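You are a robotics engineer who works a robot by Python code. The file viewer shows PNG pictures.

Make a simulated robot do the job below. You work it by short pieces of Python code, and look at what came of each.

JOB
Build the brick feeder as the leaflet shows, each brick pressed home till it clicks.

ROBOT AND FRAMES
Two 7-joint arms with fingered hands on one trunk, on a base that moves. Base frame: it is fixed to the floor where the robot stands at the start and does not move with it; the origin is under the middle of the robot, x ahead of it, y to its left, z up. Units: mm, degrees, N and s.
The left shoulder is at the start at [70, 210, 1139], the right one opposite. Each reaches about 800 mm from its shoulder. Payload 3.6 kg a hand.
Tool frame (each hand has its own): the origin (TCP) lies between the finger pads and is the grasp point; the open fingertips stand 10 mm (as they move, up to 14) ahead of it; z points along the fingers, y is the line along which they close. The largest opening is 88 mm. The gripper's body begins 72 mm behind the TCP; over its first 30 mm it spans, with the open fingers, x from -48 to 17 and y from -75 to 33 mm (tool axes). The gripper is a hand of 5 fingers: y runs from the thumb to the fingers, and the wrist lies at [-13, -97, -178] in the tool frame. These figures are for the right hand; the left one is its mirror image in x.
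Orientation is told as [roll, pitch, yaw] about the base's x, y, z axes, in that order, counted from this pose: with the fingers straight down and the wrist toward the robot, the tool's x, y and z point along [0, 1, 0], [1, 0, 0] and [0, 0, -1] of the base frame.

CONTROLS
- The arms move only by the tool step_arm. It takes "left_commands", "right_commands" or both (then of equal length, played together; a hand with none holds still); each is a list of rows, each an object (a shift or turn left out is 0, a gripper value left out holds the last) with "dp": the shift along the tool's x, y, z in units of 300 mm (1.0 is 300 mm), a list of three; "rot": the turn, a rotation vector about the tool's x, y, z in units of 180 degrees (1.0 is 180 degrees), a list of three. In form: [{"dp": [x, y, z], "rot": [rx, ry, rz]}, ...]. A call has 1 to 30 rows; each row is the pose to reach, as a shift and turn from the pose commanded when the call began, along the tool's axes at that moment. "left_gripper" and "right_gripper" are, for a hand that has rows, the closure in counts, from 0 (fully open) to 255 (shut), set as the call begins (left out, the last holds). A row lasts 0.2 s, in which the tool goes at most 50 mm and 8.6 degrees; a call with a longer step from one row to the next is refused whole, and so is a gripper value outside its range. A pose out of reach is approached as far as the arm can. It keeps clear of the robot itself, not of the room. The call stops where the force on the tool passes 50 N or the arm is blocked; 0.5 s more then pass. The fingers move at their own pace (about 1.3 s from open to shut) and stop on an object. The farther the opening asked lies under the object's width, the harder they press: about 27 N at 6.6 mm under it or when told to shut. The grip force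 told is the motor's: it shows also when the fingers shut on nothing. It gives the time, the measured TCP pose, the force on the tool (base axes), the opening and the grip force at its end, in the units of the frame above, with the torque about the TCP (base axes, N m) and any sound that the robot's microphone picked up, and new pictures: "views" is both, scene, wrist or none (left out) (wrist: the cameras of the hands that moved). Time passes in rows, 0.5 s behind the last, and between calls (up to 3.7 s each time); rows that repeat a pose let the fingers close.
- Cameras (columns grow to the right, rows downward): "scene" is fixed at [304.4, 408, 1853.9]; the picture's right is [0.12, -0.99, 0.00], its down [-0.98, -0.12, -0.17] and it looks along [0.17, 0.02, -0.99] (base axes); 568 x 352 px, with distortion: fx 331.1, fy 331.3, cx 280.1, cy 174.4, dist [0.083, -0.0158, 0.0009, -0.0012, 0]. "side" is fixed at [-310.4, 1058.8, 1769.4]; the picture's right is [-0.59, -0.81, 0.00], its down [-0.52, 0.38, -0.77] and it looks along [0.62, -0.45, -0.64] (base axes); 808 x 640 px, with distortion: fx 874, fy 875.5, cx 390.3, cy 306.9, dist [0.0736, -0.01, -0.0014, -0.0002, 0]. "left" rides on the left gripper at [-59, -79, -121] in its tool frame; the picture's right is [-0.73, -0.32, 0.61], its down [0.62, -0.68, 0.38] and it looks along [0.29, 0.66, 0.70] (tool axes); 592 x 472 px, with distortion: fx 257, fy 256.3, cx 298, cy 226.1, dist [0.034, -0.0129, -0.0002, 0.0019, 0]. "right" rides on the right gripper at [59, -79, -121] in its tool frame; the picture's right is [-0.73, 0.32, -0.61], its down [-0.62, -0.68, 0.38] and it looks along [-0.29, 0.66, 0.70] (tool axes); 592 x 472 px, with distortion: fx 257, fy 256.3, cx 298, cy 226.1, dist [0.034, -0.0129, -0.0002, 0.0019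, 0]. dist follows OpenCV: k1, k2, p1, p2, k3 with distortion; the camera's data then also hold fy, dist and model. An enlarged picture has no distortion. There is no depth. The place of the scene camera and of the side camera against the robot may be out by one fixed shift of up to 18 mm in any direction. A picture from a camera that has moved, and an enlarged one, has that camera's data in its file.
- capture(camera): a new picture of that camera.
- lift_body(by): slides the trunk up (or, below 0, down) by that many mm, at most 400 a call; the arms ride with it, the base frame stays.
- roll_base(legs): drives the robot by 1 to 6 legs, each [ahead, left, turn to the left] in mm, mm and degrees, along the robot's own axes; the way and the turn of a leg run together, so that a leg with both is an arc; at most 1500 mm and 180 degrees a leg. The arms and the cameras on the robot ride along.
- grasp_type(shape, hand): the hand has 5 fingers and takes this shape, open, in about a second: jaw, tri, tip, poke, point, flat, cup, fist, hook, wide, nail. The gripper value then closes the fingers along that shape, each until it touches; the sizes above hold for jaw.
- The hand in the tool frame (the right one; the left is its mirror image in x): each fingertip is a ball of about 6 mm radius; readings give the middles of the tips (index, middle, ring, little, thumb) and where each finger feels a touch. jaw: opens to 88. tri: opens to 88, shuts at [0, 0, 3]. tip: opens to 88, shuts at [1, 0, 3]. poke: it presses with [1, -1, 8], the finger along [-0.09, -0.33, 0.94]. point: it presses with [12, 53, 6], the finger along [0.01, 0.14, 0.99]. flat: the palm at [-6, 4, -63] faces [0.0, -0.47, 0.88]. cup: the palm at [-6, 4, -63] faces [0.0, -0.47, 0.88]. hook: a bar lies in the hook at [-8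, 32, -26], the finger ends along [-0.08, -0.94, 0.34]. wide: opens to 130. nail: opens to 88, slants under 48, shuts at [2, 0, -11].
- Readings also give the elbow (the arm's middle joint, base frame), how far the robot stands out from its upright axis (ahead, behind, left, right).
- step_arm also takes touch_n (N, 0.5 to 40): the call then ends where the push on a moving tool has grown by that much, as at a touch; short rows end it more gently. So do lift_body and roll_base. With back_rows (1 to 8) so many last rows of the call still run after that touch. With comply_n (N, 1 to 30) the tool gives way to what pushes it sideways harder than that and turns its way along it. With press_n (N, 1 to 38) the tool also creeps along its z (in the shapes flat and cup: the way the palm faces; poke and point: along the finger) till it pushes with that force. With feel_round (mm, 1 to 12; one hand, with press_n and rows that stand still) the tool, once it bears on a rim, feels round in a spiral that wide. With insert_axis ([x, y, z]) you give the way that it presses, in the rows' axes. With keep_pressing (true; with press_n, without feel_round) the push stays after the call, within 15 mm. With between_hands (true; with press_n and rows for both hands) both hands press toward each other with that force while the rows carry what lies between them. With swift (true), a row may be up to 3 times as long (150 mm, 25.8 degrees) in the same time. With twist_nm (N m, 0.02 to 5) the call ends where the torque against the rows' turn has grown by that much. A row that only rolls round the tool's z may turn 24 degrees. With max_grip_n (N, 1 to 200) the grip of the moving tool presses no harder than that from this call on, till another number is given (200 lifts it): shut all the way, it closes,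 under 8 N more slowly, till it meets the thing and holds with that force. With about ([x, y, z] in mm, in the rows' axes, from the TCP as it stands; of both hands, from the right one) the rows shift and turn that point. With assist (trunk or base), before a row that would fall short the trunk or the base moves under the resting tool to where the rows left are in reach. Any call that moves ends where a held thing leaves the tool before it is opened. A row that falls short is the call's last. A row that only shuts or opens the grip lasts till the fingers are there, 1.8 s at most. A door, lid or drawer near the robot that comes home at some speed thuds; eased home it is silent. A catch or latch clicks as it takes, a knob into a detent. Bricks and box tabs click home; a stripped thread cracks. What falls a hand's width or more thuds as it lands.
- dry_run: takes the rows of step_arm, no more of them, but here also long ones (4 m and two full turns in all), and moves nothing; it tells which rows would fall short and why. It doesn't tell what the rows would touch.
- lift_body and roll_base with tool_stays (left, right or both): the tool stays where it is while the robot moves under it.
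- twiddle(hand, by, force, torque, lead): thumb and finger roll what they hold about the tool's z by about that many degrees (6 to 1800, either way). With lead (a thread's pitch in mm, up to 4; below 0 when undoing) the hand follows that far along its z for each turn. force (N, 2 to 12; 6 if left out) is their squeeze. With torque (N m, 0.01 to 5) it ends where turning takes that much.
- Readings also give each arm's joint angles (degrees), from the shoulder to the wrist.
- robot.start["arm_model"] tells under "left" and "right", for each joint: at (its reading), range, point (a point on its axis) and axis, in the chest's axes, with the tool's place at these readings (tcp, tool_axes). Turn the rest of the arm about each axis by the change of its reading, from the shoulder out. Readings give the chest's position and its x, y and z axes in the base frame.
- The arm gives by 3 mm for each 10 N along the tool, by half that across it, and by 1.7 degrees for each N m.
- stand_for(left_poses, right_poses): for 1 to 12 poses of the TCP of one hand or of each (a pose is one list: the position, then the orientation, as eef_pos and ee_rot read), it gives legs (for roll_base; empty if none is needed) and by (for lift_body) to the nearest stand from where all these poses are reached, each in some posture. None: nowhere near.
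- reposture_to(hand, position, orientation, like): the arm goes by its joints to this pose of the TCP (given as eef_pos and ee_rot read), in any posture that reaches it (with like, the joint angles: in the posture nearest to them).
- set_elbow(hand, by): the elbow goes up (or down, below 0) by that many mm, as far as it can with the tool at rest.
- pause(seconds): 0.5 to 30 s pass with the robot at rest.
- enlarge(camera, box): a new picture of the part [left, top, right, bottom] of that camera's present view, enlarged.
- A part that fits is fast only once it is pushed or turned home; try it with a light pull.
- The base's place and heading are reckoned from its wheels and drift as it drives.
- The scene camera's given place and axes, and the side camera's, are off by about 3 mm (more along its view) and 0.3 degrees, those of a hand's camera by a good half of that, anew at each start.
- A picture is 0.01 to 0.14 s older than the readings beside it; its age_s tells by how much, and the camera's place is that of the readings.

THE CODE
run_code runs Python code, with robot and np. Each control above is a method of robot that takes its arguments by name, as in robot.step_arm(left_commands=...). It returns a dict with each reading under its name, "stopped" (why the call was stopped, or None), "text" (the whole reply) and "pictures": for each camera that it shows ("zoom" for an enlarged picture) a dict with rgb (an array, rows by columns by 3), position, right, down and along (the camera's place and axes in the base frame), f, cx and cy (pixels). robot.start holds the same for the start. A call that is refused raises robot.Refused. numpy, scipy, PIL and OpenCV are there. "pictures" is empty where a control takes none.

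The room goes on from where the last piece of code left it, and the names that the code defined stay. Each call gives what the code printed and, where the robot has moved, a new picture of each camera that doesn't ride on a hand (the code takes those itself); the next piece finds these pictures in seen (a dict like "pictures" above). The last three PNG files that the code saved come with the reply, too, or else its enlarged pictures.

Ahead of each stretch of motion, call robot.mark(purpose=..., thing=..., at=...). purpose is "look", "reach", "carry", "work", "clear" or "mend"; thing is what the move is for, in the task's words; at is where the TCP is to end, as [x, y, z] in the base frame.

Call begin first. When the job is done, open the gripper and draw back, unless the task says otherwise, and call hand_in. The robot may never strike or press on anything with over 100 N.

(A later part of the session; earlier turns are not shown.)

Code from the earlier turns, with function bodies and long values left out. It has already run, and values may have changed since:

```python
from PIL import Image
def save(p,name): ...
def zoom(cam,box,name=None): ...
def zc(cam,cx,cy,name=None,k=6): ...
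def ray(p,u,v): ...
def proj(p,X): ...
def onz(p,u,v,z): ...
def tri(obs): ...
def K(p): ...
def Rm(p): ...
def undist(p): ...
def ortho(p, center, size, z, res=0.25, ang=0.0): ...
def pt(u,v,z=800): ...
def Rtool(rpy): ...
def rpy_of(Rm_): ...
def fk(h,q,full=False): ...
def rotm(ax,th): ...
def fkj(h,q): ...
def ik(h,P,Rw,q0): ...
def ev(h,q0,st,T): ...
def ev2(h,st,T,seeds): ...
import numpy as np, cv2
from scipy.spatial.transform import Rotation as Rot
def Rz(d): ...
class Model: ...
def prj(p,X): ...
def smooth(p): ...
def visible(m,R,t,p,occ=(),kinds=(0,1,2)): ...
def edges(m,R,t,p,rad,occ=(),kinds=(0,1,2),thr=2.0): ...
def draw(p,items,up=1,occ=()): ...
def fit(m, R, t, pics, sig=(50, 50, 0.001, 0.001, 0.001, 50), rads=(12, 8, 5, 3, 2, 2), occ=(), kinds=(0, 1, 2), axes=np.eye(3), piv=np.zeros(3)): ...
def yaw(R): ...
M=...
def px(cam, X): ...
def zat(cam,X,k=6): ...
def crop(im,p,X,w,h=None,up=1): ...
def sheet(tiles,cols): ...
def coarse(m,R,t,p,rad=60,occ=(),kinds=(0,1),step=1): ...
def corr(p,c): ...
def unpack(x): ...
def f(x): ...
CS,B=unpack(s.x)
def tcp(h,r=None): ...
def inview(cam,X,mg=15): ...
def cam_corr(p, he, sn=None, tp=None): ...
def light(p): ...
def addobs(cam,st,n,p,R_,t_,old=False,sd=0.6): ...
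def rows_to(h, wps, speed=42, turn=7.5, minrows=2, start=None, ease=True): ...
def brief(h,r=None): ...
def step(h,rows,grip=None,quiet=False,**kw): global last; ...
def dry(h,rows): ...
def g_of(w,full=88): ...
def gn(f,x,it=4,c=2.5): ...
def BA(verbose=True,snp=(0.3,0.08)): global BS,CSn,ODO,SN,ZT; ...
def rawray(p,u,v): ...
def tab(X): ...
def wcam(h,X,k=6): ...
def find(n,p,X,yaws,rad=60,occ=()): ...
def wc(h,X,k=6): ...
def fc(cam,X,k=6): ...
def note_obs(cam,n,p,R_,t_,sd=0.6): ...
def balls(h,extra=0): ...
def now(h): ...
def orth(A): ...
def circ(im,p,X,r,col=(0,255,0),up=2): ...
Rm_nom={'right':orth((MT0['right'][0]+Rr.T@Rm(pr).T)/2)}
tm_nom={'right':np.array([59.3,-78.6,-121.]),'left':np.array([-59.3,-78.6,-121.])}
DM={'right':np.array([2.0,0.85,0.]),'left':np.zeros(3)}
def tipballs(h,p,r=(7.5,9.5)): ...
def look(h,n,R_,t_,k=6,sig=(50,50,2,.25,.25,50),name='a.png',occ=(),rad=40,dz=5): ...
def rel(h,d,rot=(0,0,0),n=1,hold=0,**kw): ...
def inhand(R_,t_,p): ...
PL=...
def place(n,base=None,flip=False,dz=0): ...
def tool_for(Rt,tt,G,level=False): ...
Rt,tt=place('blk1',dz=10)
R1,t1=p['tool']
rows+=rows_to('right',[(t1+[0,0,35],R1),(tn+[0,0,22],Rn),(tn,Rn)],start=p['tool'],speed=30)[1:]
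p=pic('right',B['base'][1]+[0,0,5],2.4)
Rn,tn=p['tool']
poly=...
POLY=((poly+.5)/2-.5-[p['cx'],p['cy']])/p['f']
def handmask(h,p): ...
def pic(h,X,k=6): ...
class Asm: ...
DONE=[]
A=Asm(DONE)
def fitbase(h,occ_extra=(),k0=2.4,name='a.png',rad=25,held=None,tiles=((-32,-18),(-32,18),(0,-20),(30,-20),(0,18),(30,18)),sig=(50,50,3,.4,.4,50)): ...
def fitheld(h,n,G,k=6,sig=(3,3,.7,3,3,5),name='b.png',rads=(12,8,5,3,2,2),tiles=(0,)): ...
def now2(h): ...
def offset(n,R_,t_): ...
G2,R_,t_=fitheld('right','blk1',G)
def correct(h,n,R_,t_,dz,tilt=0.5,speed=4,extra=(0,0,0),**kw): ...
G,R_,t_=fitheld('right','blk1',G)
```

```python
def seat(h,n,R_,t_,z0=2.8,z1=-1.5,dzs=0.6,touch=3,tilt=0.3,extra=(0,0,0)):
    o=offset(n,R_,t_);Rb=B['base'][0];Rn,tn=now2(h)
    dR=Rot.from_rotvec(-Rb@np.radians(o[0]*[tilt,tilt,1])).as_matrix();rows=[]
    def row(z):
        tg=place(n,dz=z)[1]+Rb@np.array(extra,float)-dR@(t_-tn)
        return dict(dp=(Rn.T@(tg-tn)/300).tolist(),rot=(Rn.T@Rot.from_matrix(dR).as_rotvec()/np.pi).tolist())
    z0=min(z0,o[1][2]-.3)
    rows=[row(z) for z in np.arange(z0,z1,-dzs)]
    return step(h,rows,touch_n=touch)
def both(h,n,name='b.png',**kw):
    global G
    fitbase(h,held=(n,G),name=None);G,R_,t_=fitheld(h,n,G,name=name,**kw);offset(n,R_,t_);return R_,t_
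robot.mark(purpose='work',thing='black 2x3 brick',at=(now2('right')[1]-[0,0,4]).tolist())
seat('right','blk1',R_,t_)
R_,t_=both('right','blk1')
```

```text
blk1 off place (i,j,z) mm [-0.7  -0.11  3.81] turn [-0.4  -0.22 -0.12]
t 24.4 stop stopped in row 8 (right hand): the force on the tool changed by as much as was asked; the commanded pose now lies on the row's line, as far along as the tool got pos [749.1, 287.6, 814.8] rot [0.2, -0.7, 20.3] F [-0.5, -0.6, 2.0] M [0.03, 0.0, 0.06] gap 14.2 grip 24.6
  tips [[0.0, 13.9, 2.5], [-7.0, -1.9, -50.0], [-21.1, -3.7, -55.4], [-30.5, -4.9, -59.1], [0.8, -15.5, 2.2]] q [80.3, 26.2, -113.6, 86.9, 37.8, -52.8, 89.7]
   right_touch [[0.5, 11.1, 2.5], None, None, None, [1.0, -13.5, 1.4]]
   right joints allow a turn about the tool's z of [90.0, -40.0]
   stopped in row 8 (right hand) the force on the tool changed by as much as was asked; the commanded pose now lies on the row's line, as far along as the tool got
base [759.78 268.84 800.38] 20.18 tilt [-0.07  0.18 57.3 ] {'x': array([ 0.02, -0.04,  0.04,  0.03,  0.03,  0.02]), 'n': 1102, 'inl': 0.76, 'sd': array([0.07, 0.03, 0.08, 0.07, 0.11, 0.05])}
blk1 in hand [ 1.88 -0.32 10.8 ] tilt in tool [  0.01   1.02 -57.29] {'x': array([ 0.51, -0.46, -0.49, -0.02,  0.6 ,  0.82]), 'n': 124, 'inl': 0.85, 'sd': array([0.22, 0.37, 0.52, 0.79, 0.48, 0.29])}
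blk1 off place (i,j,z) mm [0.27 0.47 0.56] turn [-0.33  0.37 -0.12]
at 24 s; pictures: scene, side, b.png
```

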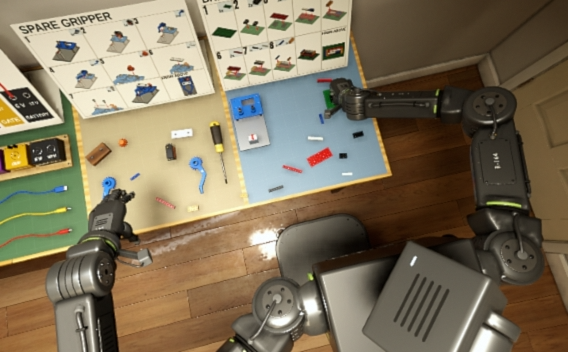

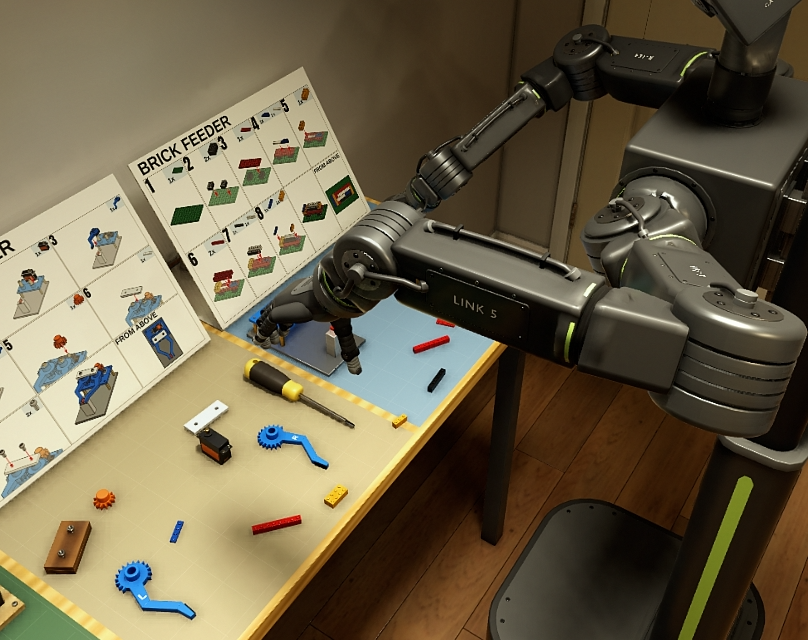

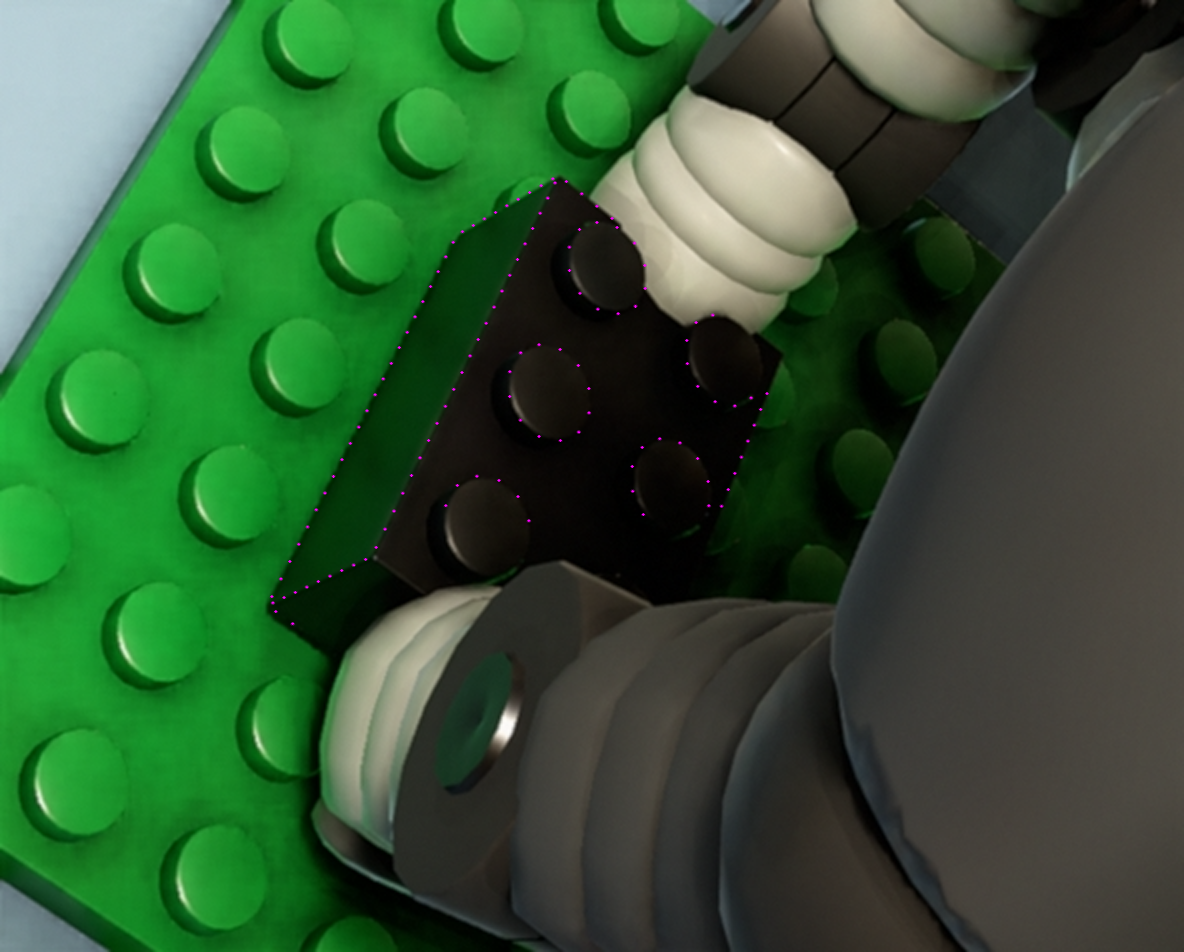

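```python
r=rel('right',[0,0,0],n=5,press_n=18);print([l for l in r['text'].split('\n') if not l.startswith(('left_','right_'))])
R_,t_=both('right','blk1')
```

```text
t 25.6 stop None pos [749.0, 288.0, 814.3] rot [0.3, -0.9, 20.3] F [-0.3, -2.9, 18.8] M [-0.04, 0.07, 0.02] gap 14.3 grip 25.1
  tips [[0.0, 13.9, 2.5], [-7.0, -1.9, -50.0], [-21.1, -3.7, -55.4], [-30.5, -4.9, -59.1], [0.8, -15.5, 2.2]] q [79.9, 25.8, -113.4, 86.0, 37.8, -52.5, 89.4]
   left_mean force [0.41, -0.22, -0.01]
   right_mean force [-0.15, -1.29, 13.04]
   right_touch [[0.1, 11.7, 4.1], None, None, None, [-0.3, -13.9, 4.3]]
   right joints allow a turn about the tool's z of [90.0, -40.0]
['time: 25.6', "right joints allow a turn about the tool's z of: [90.0, -40.0]", 'trunk travel left (down, up): [-728.0, 212.0]', 'robot x, y, heading: [169.8, 163.7, 20.6]', 'stands out: [622.0, 267.0, 548.0, 394.0]', 'chest position: [166.1, 165.6, 1192.3]', 'chest axes: [[0.9354, 0.3535, 0.0012], [-0.3535, 0.9354, -0.0012], [-0.0016, 0.0007, 1.0]]']
base [758.74 269.28 799.68] 20.32 tilt [ 0.02  0.2  57.3 ] {'x': array([ 0.06, -0.06, -0.  ,  0.01,  0.02,  0.01]), 'n': 1104, 'inl': 0.78, 'sd': array([0.07, 0.03, 0.09, 0.07, 0.11, 0.05])}
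blk1 in hand [ 1.55 -0.45 10.25] tilt in tool [  0.13   1.19 -57.29] {'x': array([-0.31, -0.11, -0.55,  0.17, -0.13,  0.12]), 'n': 120, 'inl': 0.87, 'sd': array([0.22, 0.36, 0.51, 0.87, 0.47, 0.33])}
blk1 off place (i,j,z) mm [0.23 0.34 0.64] turn [-0.29  0.27 -0.26]
at 26 s; pictures: scene, side, b.png
```

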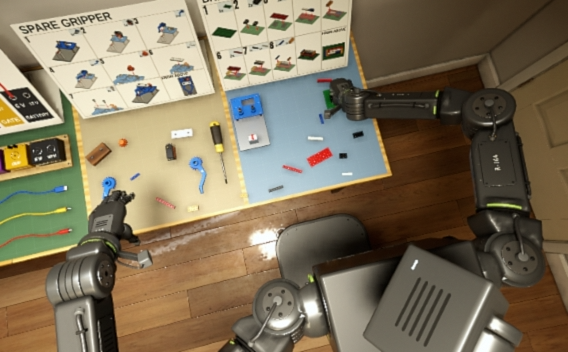

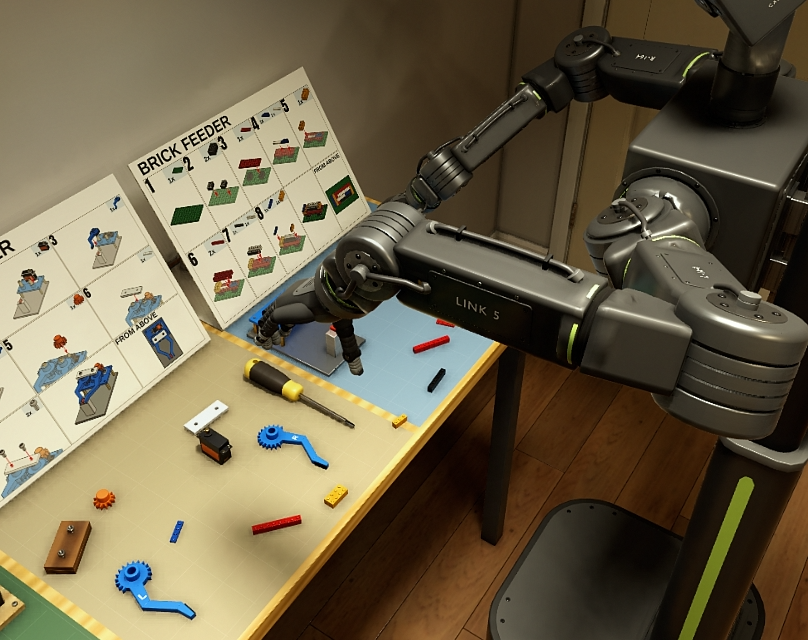

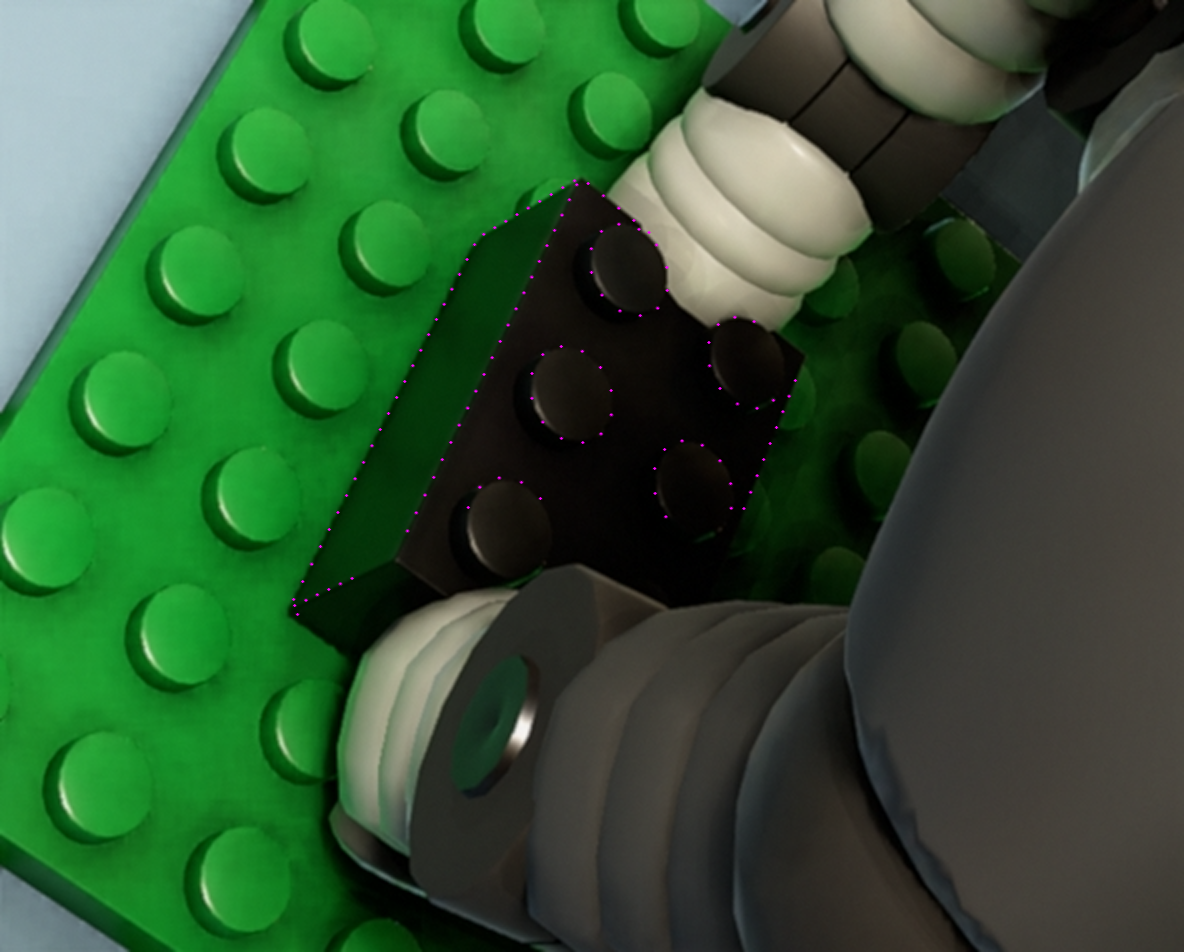

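```python
def other(r): print([l for l in r['text'].split('\n') if not l.startswith(('left_','right_','time','trunk','robot x','stands','chest','right joints','left joints'))])
r=rel('right',[0,0,0],n=5,press_n=32);other(r)
R_,t_=both('right','blk1')
```

```text
t 26.7 stop None pos [749.3, 289.2, 814.1] rot [0.3, -1.0, 20.2] F [-1.2, -3.8, 32.5] M [-0.15, 0.25, -0.06] gap 14.8 grip 24.8
  tips [[0.0, 13.9, 2.5], [-7.0, -1.9, -50.0], [-21.1, -3.7, -55.4], [-30.5, -4.9, -59.1], [0.0, -15.6, 2.1]] q [79.6, 25.6, -113.2, 85.5, 37.8, -52.4, 89.2]
   left_mean force [0.08, -0.04, 0.1]
   right_mean force [-0.21, -3.09, 27.33]
   right_touch [[0.1, 11.7, 5.5], None, None, None, [-1.2, -15.0, 4.8]]
   right joints allow a turn about the tool's z of [90.0, -40.0]
[]
base [758.83 269.37 799.66] 20.31 tilt [ 0.01  0.21 57.3 ] {'x': array([ 0.04, -0.05,  0.03,  0.  ,  0.  ,  0.01]), 'n': 1110, 'inl': 0.79, 'sd': array([0.07, 0.03, 0.09, 0.07, 0.11, 0.05])}
blk1 in hand [ 1.33 -0.58  9.9 ] tilt in tool [  0.11   1.26 -57.29] {'x': array([-0.23, -0.12, -0.34,  0.08,  0.03, -0.13]), 'n': 131, 'inl': 0.82, 'sd': array([0.21, 0.34, 0.47, 0.73, 0.43, 0.27])}
blk1 off place (i,j,z) mm [0.08 0.13 0.9 ] turn [-0.3   0.31 -0.2 ]
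at 27 s; pictures: scene, side, b.png
```

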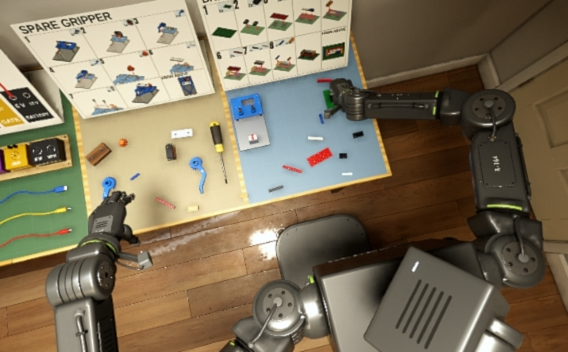

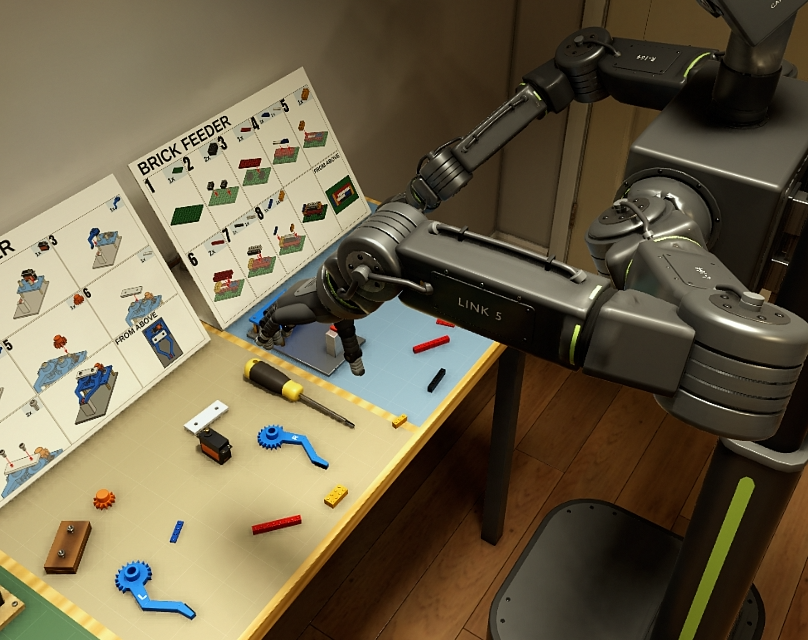

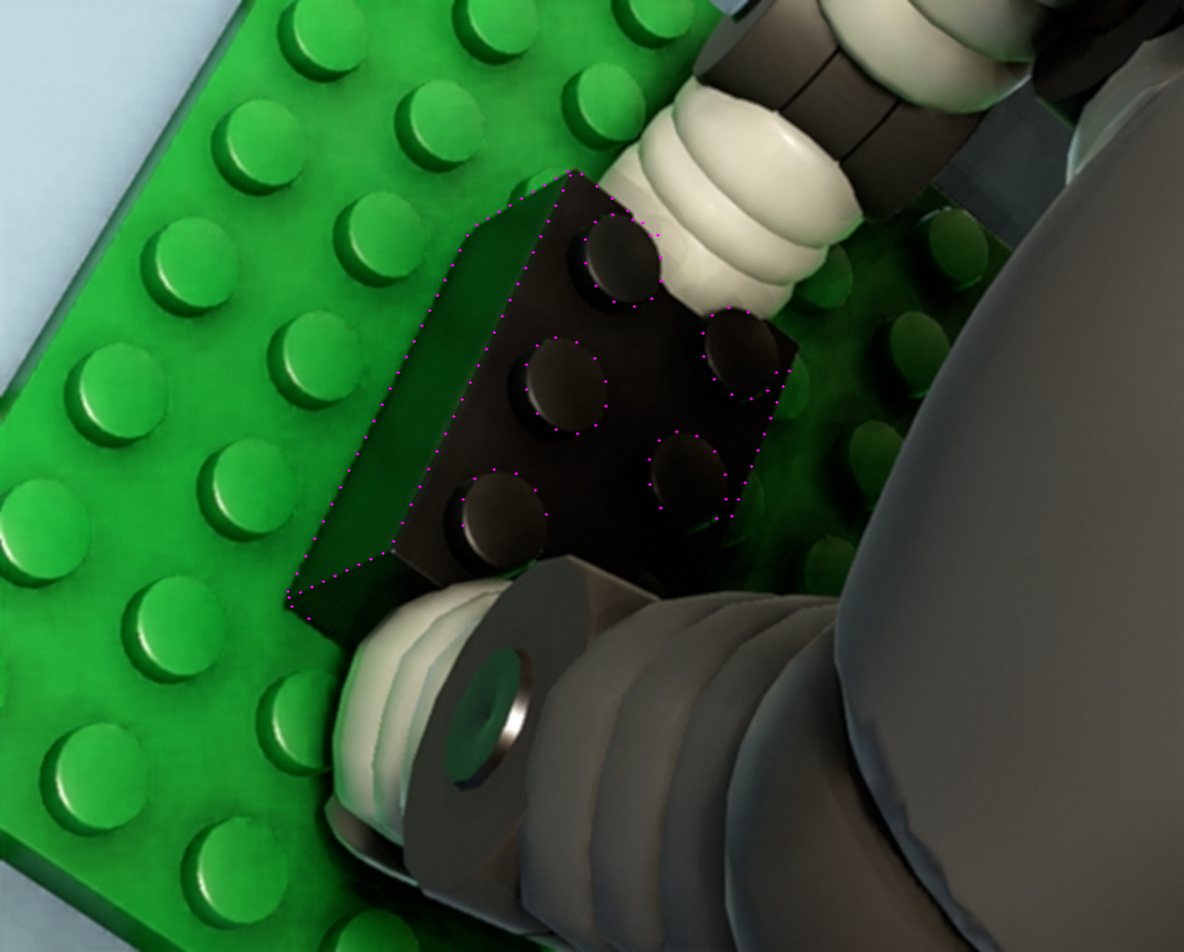

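```python
r=rel('right',[0,0,0],n=3,press_n=1.5);other(r)
rows=[dict(dp=[0,0,-z/300]) for z in(0.3,1.5,7,12.5)]
r=step('right',rows,grip=g_of(29));other(r)
Rb,tb,p0=fitbase('right',occ_extra=[(M['blk1'],)+place('blk1',dz=1)],name='a.png')
R_,t_,p=look('right','blk1',*place('blk1',dz=1),sig=(3,3,2,2,2,5),name='b.png',rad=0);offset('blk1',R_,t_)
```

```text
t 27.6 stop None pos [749.6, 288.9, 814.4] rot [0.2, -0.7, 20.4] F [-0.7, -0.2, 5.1] M [0.01, 0.02, -0.01] gap 14.7 grip 25.5
  tips [[-0.4, 13.7, 3.0], [-7.0, -1.9, -50.0], [-21.1, -3.7, -55.4], [-30.5, -4.9, -59.1], [1.1, -17.0, 2.1]] q [79.8, 26.2, -112.9, 86.7, 37.7, -53.1, 89.2]
   left_mean force [-0.2, 0.09, -0.18]
   right_mean force [-0.65, -1.88, 14.28]
   right_touch [[-0.3, 11.4, 4.0], None, None, None, [0.6, -13.1, 3.0]]
   right joints allow a turn about the tool's z of [90.0, -40.0]
[]
t 30.4 stop None pos [749.4, 288.4, 825.2] rot [0.2, -0.7, 20.3] F [0.7, 0.1, 0.4] M [-0.02, -0.02, -0.01] gap 30.4 grip 0.0
  tips [[0.0, 20.2, 2.3], [-6.9, -2.9, -39.5], [-21.0, -6.1, -47.3], [-31.1, -6.8, -52.0], [0.2, -21.8, 2.0]] q [80.8, 27.0, -112.2, 88.3, 38.6, -54.2, 88.5]
   right joints allow a turn about the tool's z of [90.0, -40.0]
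[]
base [758.74 269.83 801.25] 19.34 tilt [-0.05  0.14 57.3 ] {'x': array([ 0.13, -0.17, -0.1 ,  0.1 , -0.02,  0.03]), 'n': 1299, 'inl': 0.8, 'sd': array([0.07, 0.03, 0.09, 0.07, 0.11, 0.05])}
blk1 [747.12 291.1  805.39] 19.19 {'x': array([ 0.11, -0.06, -0.  , -0.17,  0.23, -0.15]), 'n': 163, 'inl': 0.85, 'sd': array([0.49, 0.1 , 0.61, 0.43, 0.52, 0.23])}
  tool [749.07 289.96 826.49] [ 0.23 -0.67 20.33] in tool [ 1.66 -1.68 21.1 ] rel yaw -1.14
blk1 off place (i,j,z) mm [0.1  0.09 1.  ] turn [-0.28 -0.08 -0.15]
at 30 s; pictures: scene, side, a.png, b.png
```

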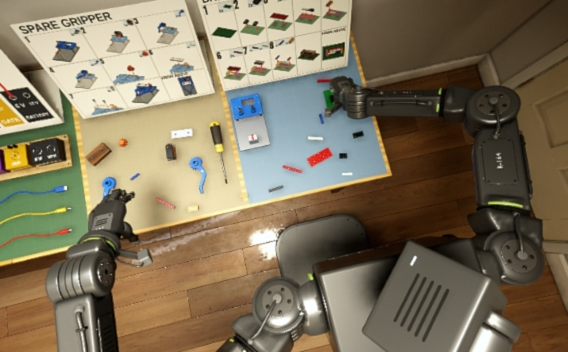

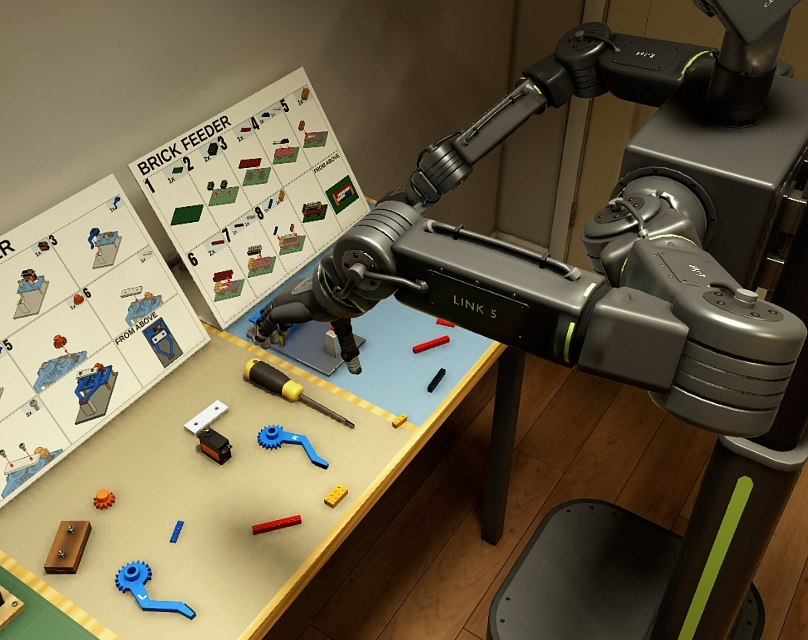

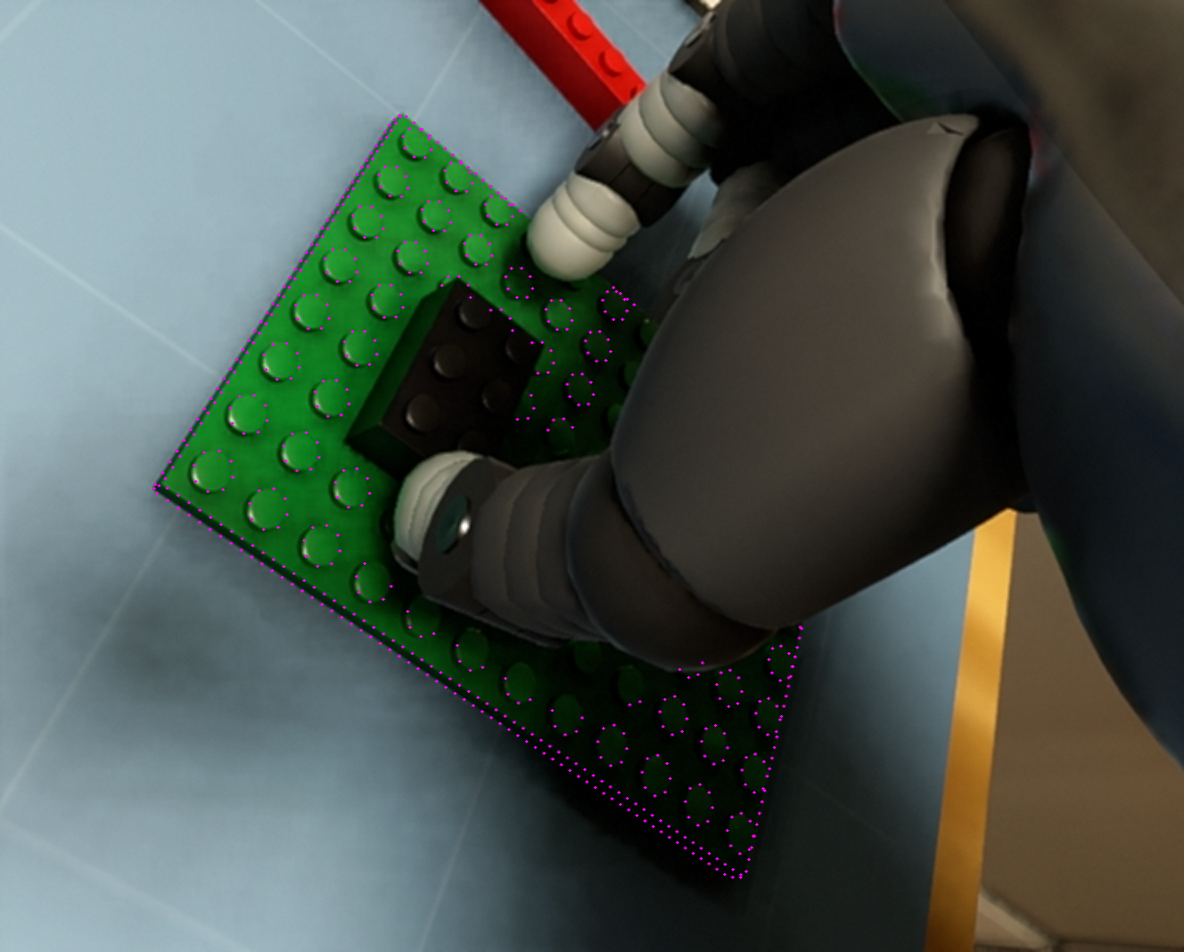

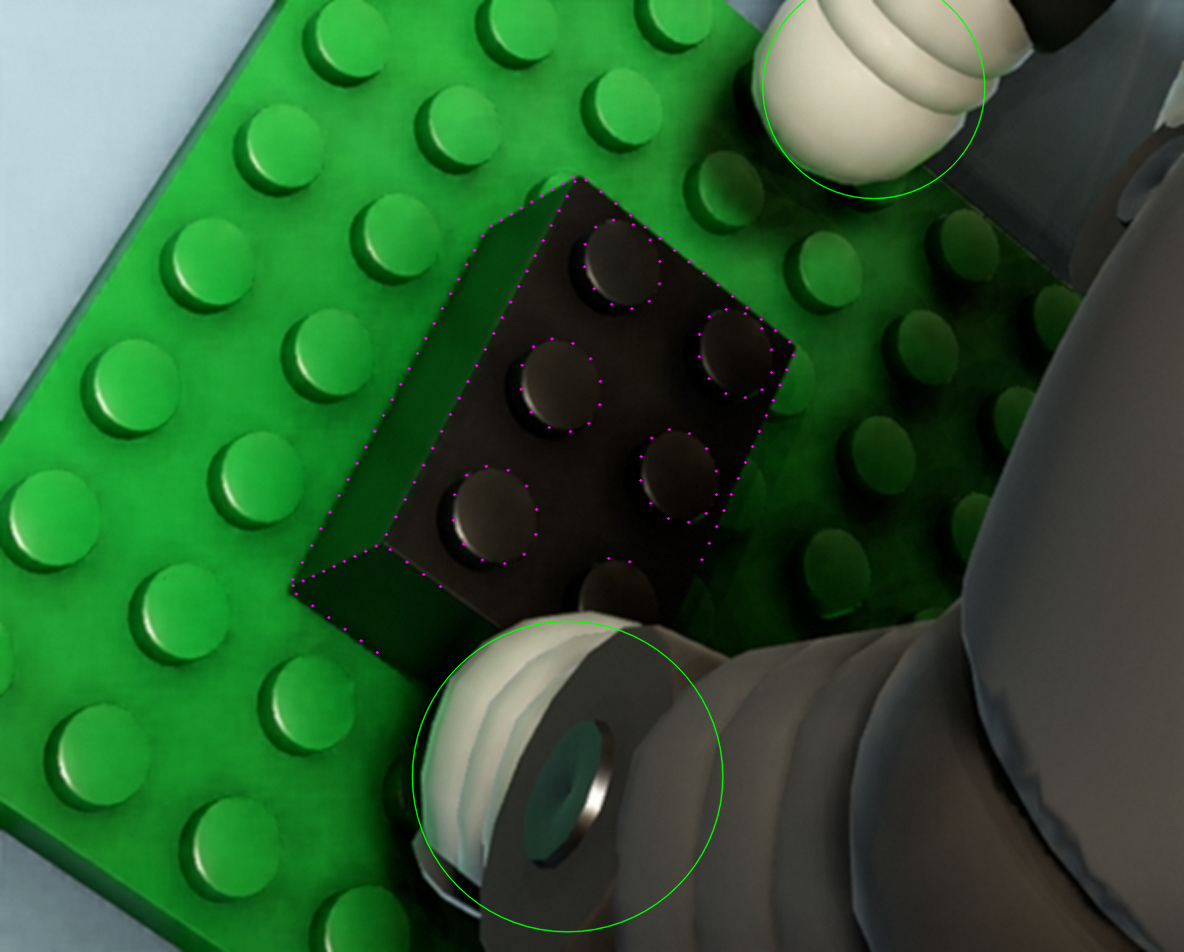

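```python
r=rel('right',[1.3,-1.0,-3.2],n=2,quiet=True)
r=rel('right',[0,0,0],n=2,grip=g_of(1))
r=rel('right',[0,0,0],n=7,press_n=30);other(r)
def check(h,n,name='b.png',dz=0.5):
    global G
    Rb,tb,p0=fitbase(h,occ_extra=[(M[n],)+place(n,dz=dz)],name=None)
    R_,t_,p=look(h,n,*place(n,dz=dz),sig=(.15,.15,3,1,1,.3),name=name,rad=0,k=min(6,260/(M[n].nx*8)));offset(n,R_,t_);return R_,t_
check('right','blk1')
```

```text
t 33.3 stop None pos [747.9, 289.2, 829.0] rot [0.2, -0.7, 20.4] F [-0.1, 0.3, -0.4] M [0.01, -0.02, -0.01] gap 0.2 grip 25.1
  tips [[2.6, 1.9, 2.3], [-7.0, -2.9, -41.5], [-21.2, -5.8, -47.8], [-30.5, -7.2, -52.6], [-1.3, -2.4, 2.7]] q [81.2, 27.2, -112.0, 88.9, 38.9, -54.7, 88.4]
   left_mean force [0.19, 0.02, 0.0]
   right_mean force [0.04, -0.18, 0.08]
   right joints allow a turn about the tool's z of [90.0, -40.0]
t 35.3 stop None pos [747.9, 289.0, 807.8] rot [0.4, -1.2, 20.5] F [-2.3, -1.6, 17.3] M [0.02, 0.03, 0.05] gap 0.2 grip 25.1
  tips [[5.8, -19.9, -7.9], [-8.7, 3.4, -43.7], [-21.0, -4.4, -54.0], [-31.6, -5.1, -57.8], [-1.2, 16.5, -7.9]] q [77.9, 25.9, -111.8, 85.4, 36.1, -52.6, 88.9]
   left_mean force [-0.07, -0.11, 0.15]
   right_mean force [0.76, -0.33, 11.08]
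   right_touch [[5.2, -13.3, -7.3], None, None, None, [-2.4, 8.2, -5.2]]
   right joints allow a turn about the tool's z of [90.0, -40.0]
[]
base [756.68 266.59 800.  ] 16.27 tilt [-0.01  0.21 57.3 ] {'x': array([ 0.04, -0.42, -0.16, -0.01, -0.03, -0.42]), 'n': 1121, 'inl': 0.74, 'sd': array([0.06, 0.03, 0.08, 0.06, 0.09, 0.04])}
blk1 [746.16 288.63 804.18] 16.31 {'x': array([ 0.05,  0.11,  0.56, -0.99,  0.64,  0.04]), 'n': 85, 'inl': 0.68, 'sd': array([0.14, 0.09, 0.29, 0.48, 0.7 , 0.26])}
  tool [748.21 289.55 807.18] [ 0.35 -1.04 20.57] in tool [-0.16 -2.3   2.96] rel yaw -4.27
blk1 off place (i,j,z) mm [-0.09  0.07  1.06] turn [-0.89 -0.77  0.05]
at 35 s; pictures: scene, side, b.png
```

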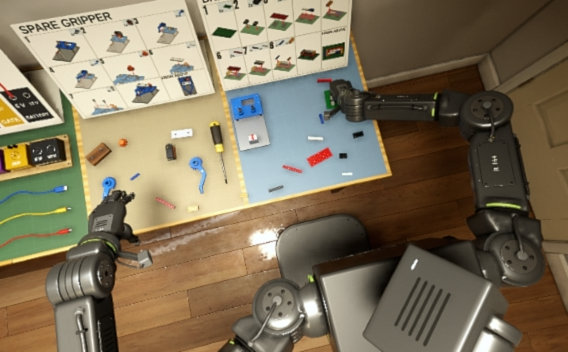

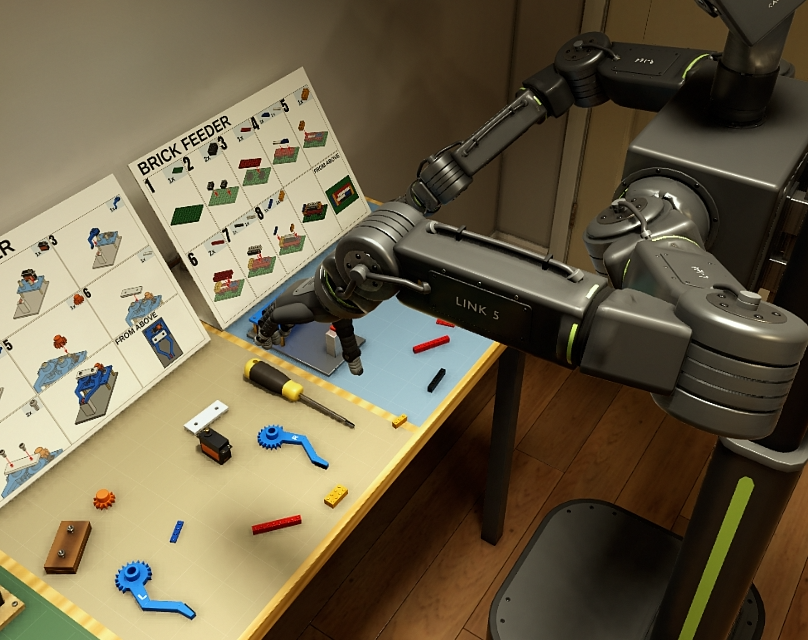

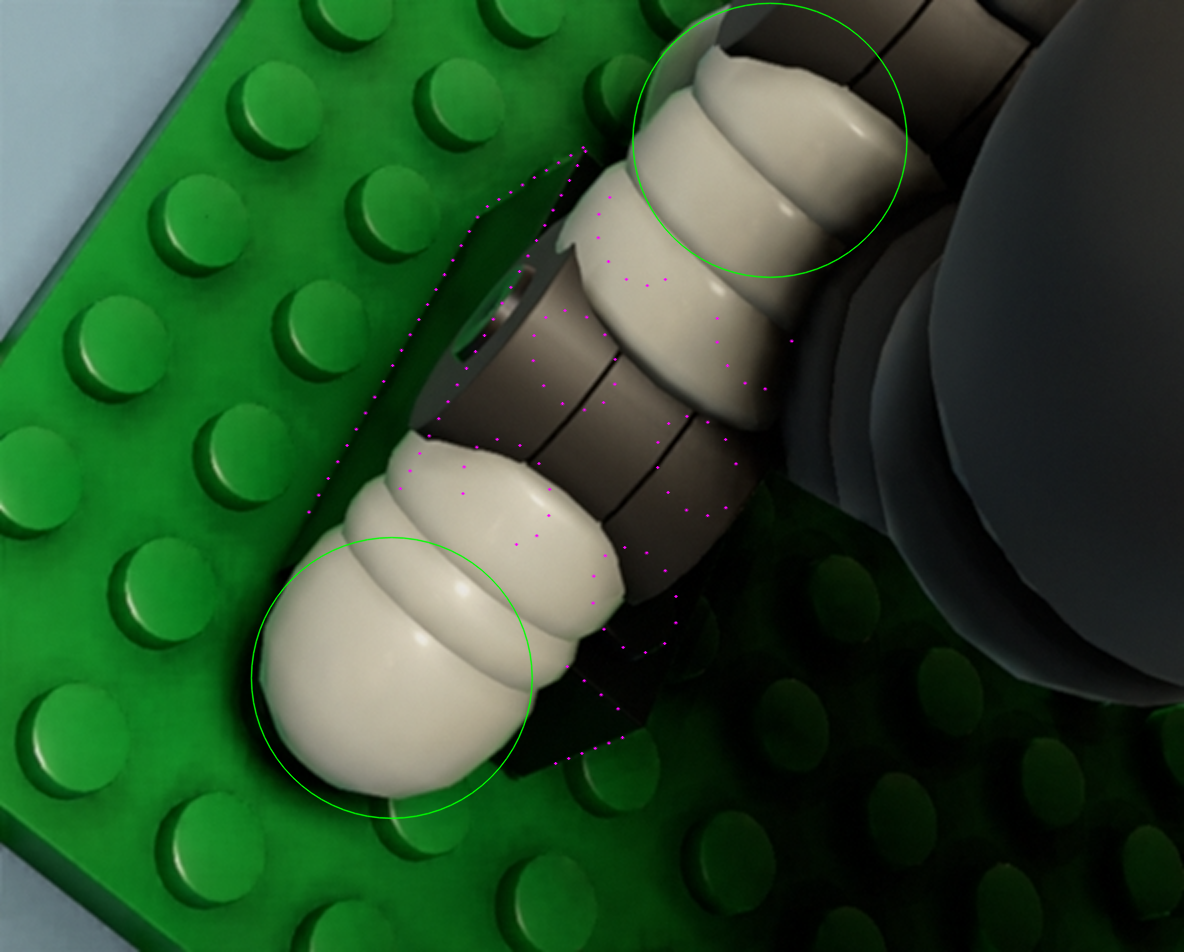

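```python
robot.mark(purpose='mend',thing='black 2x3 brick',at=[748,289,845])
rows=[dict(dp=[0,0,-z/300]) for z in(3,7,12,18,25,33,40)]
r=step('right',rows);other(r)
save(robot.capture(camera='right')['pictures']['right'],'a.png')
```

```text
t 37.3 stop None pos [749.5, 288.9, 839.2] rot [0.4, -0.7, 20.3] F [-0.1, 0.7, -0.3] M [-0.03, -0.02, 0.01] gap 0.2 grip 25.1
  tips [[3.1, -5.6, -0.1], [-7.9, -4.0, -40.5], [-21.8, -6.3, -48.6], [-29.5, -6.4, -52.9], [-6.4, 1.0, 1.2]] q [81.1, 28.1, -110.1, 89.8, 39.5, -56.0, 86.7]
   right joints allow a turn about the tool's z of [90.0, -40.0]
[]
at 37 s; pictures: scene, side, a.png
```

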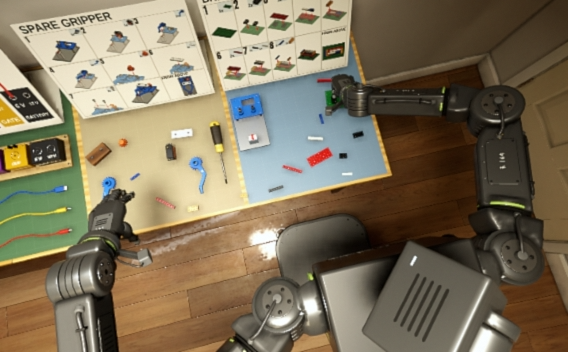

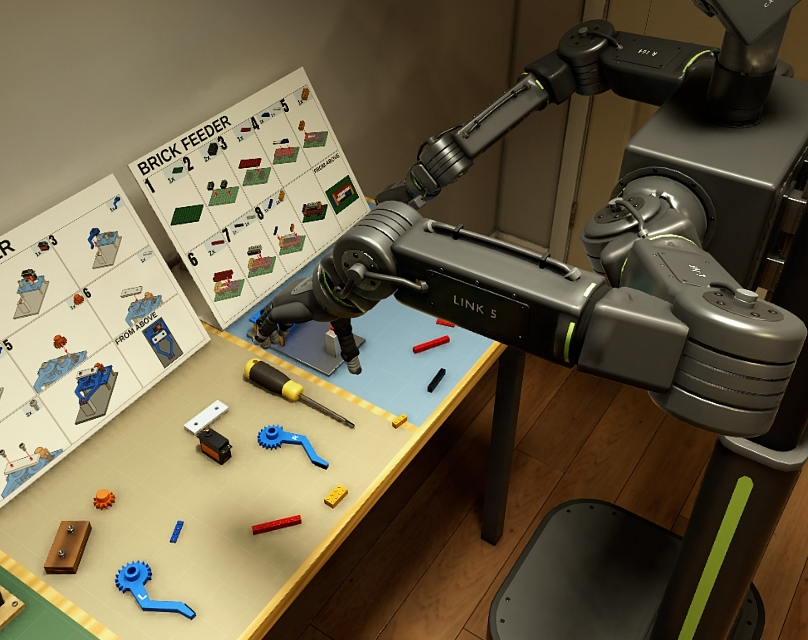

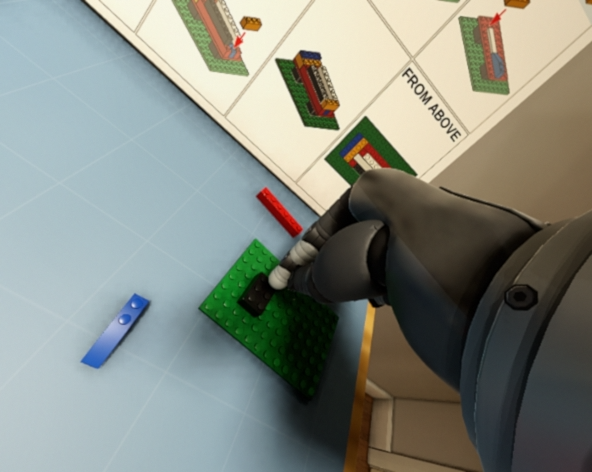

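```python
last=robot.grasp_type(shape='poke',hand='right');brief('right')
R_,t_=check('right','blk1')
save(robot.capture(camera='right')['pictures']['right'],'a.png')
```

```text
t 41.0 stop None pos [749.3, 288.9, 838.9] rot [0.4, -0.7, 20.4] F [0.3, -0.3, 0.5] M [-0.01, 0.0, 0.01] gap 0.2 grip 0.0
  tips [[0.6, 4.0, 3.8], [-8.6, -3.6, -34.5], [-20.6, -6.4, -43.5], [-34.7, -7.1, -45.5], [10.7, 1.2, -32.2]] q [81.1, 28.1, -110.1, 89.8, 39.4, -55.9, 86.7]
base [753.71 263.83 800.92] 13.59 tilt [ 0.07  0.18 57.3 ] {'x': array([ 0.16, -0.2 , -0.25,  0.13,  0.02,  0.03]), 'n': 1817, 'inl': 0.78, 'sd': array([0.06, 0.03, 0.09, 0.07, 0.1 , 0.04])}
blk1 [744.24 286.18 804.54] 13.47 {'x': array([ 0.05, -0.04, -0.03, -0.51,  1.26, -0.12]), 'n': 210, 'inl': 0.76, 'sd': array([0.13, 0.07, 0.26, 0.37, 0.42, 0.18])}
  tool [749.02 288.75 839.16] [ 0.2  -0.63 20.38] in tool [-0.86 -5.75 34.56] rel yaw -6.91
blk1 off place (i,j,z) mm [0.05 0.04 0.47] turn [-1.35 -0.2  -0.11]
at 41 s; pictures: scene, side, b.png, a.png
```

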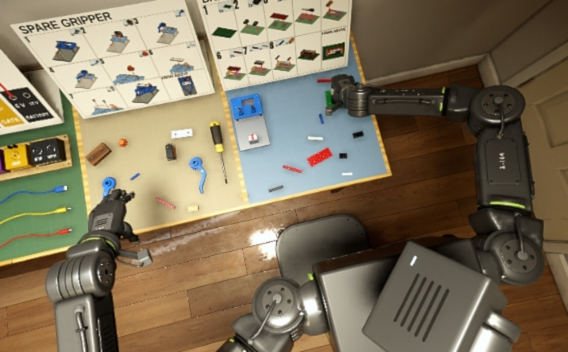

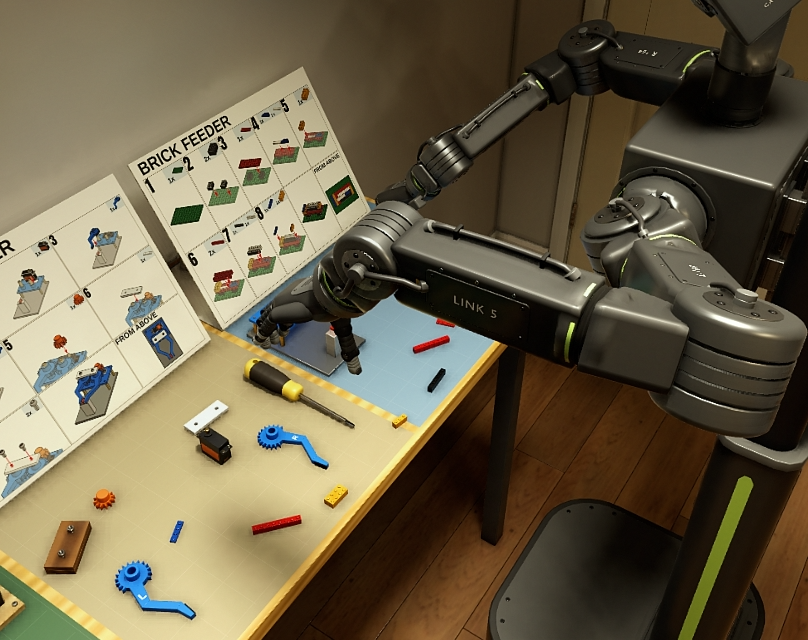

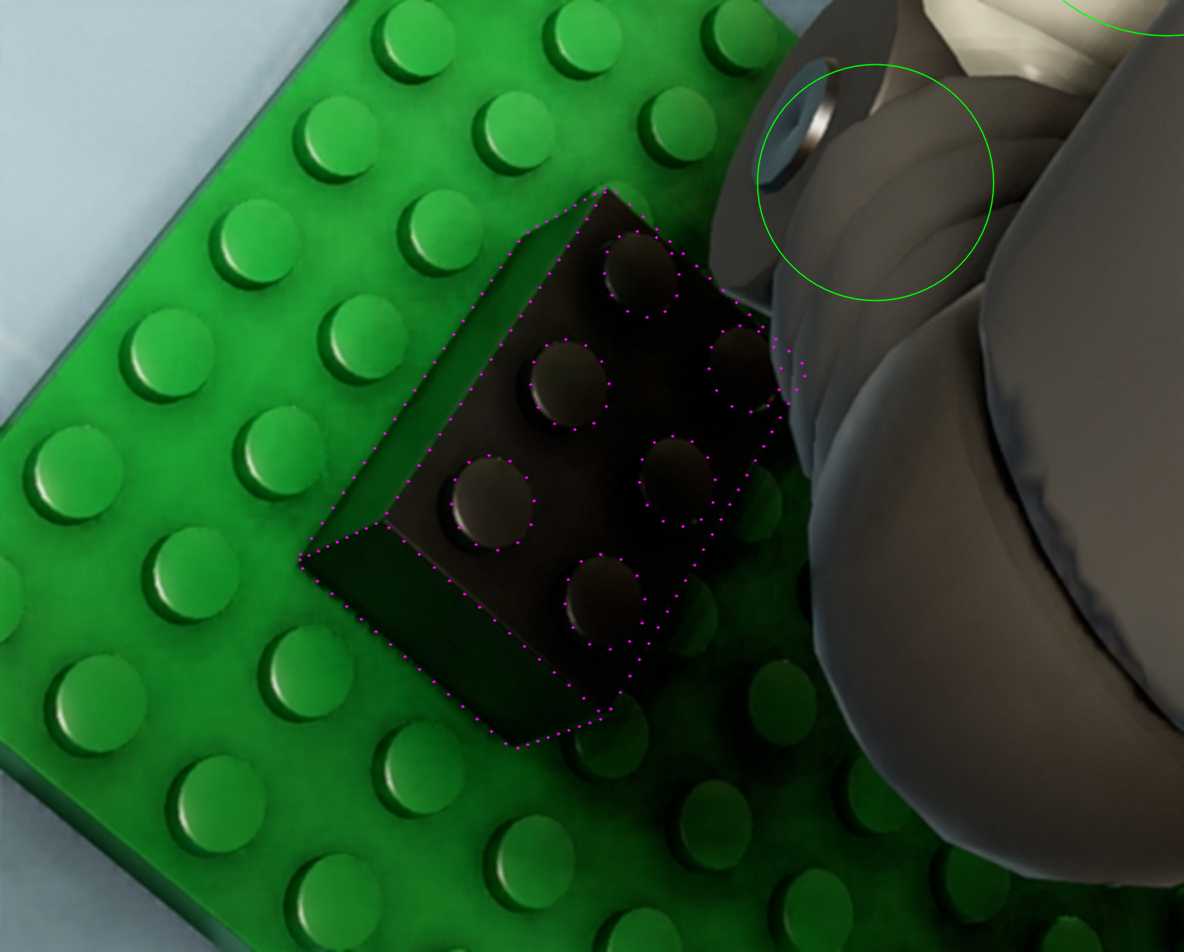

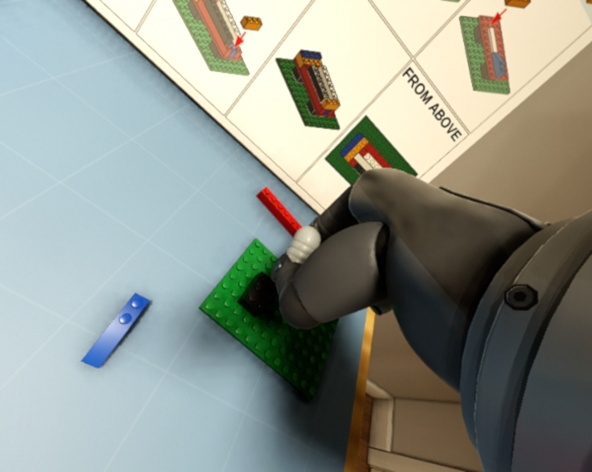

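```python
def fdir(h): f=np.array([-0.09 if h=='right' else 0.09,-0.33,0.94]);return f/np.linalg.norm(f)
def poke_R(h,ps,frac=1.0):
    Ru=Rtool([0,0,ps]);a=Ru@fdir(h);b=np.array([0,0,-1.]);ax=np.cross(a,b);an=np.arcsin(np.linalg.norm(ax))
    return Rot.from_rotvec(ax/np.linalg.norm(ax)*an*frac).as_matrix()@Ru
def poke_pose(h,X,ps,gap=2.5):
    Rg=poke_R(h,ps);tip=np.array([0.6 if h=='right' else -0.6,4.0,3.8])
    return X+[0,0,6+gap]-Rg@tip,Rg
Rp,tp_=place('blk1');X=tp_+[0,0,11.8]
tg,Rg=poke_pose('right',X,20,gap=4)
robot.mark(purpose='work',thing='black 2x3 brick',at=(tg-[0,0,5]).tolist())
rows=rows_to('right',[(tg,Rg)],start=now2('right'),speed=8);dry('right',rows)
step('right',rows)
Rb,tb,p0=fitbase('right',occ_extra=[(M['blk1'],)+place('blk1',dz=.5)],name='a.png',sig=(50,50,3,.4,.4,50))
Rn,tn=now2('right');print('ball rel brick',Rb.T@(tn+Rn@np.array(last['right_fingertips'][0])-place('blk1')[1]))
```

```text
every row is in reach
right fingertips at the last pose, as now bent (base frame): [[742.0, 287.0, 825.0], [729.0, 269.0, 859.0], [728.0, 254.0, 865.0], [731.0, 242.0, 866.0], [727.0, 287.0, 859.0]]
t 42.5 stop None pos [738.6, 284.1, 828.0] rot [5.7, -19.3, 19.1] F [-0.5, -0.6, -0.1] M [0.0, -0.02, 0.0] gap 0.2 grip 0.0
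  tips [[2.0, 0.1, 1.8], [-8.3, -2.6, -39.0], [-20.4, -6.0, -45.7], [-30.6, -7.2, -52.3], [4.7, -3.1, -33.9]] q [71.8, 33.2, -109.7, 99.1, 3.7, -60.1, 109.1]
   right joints allow a turn about the tool's z of [30.0, -350.0]
base [754.27 264.6  800.86] 13.52 tilt [-0.2   0.09 57.3 ] {'x': array([ 0.21, -0.11, -0.13,  0.05, -0.11,  0.01]), 'n': 1509, 'inl': 0.74, 'sd': array([0.08, 0.02, 0.07, 0.05, 0.07, 0.05])}
ball rel brick [-1.73 -6.21 23.61]
at 42 s; pictures: scene, side, a.png
```

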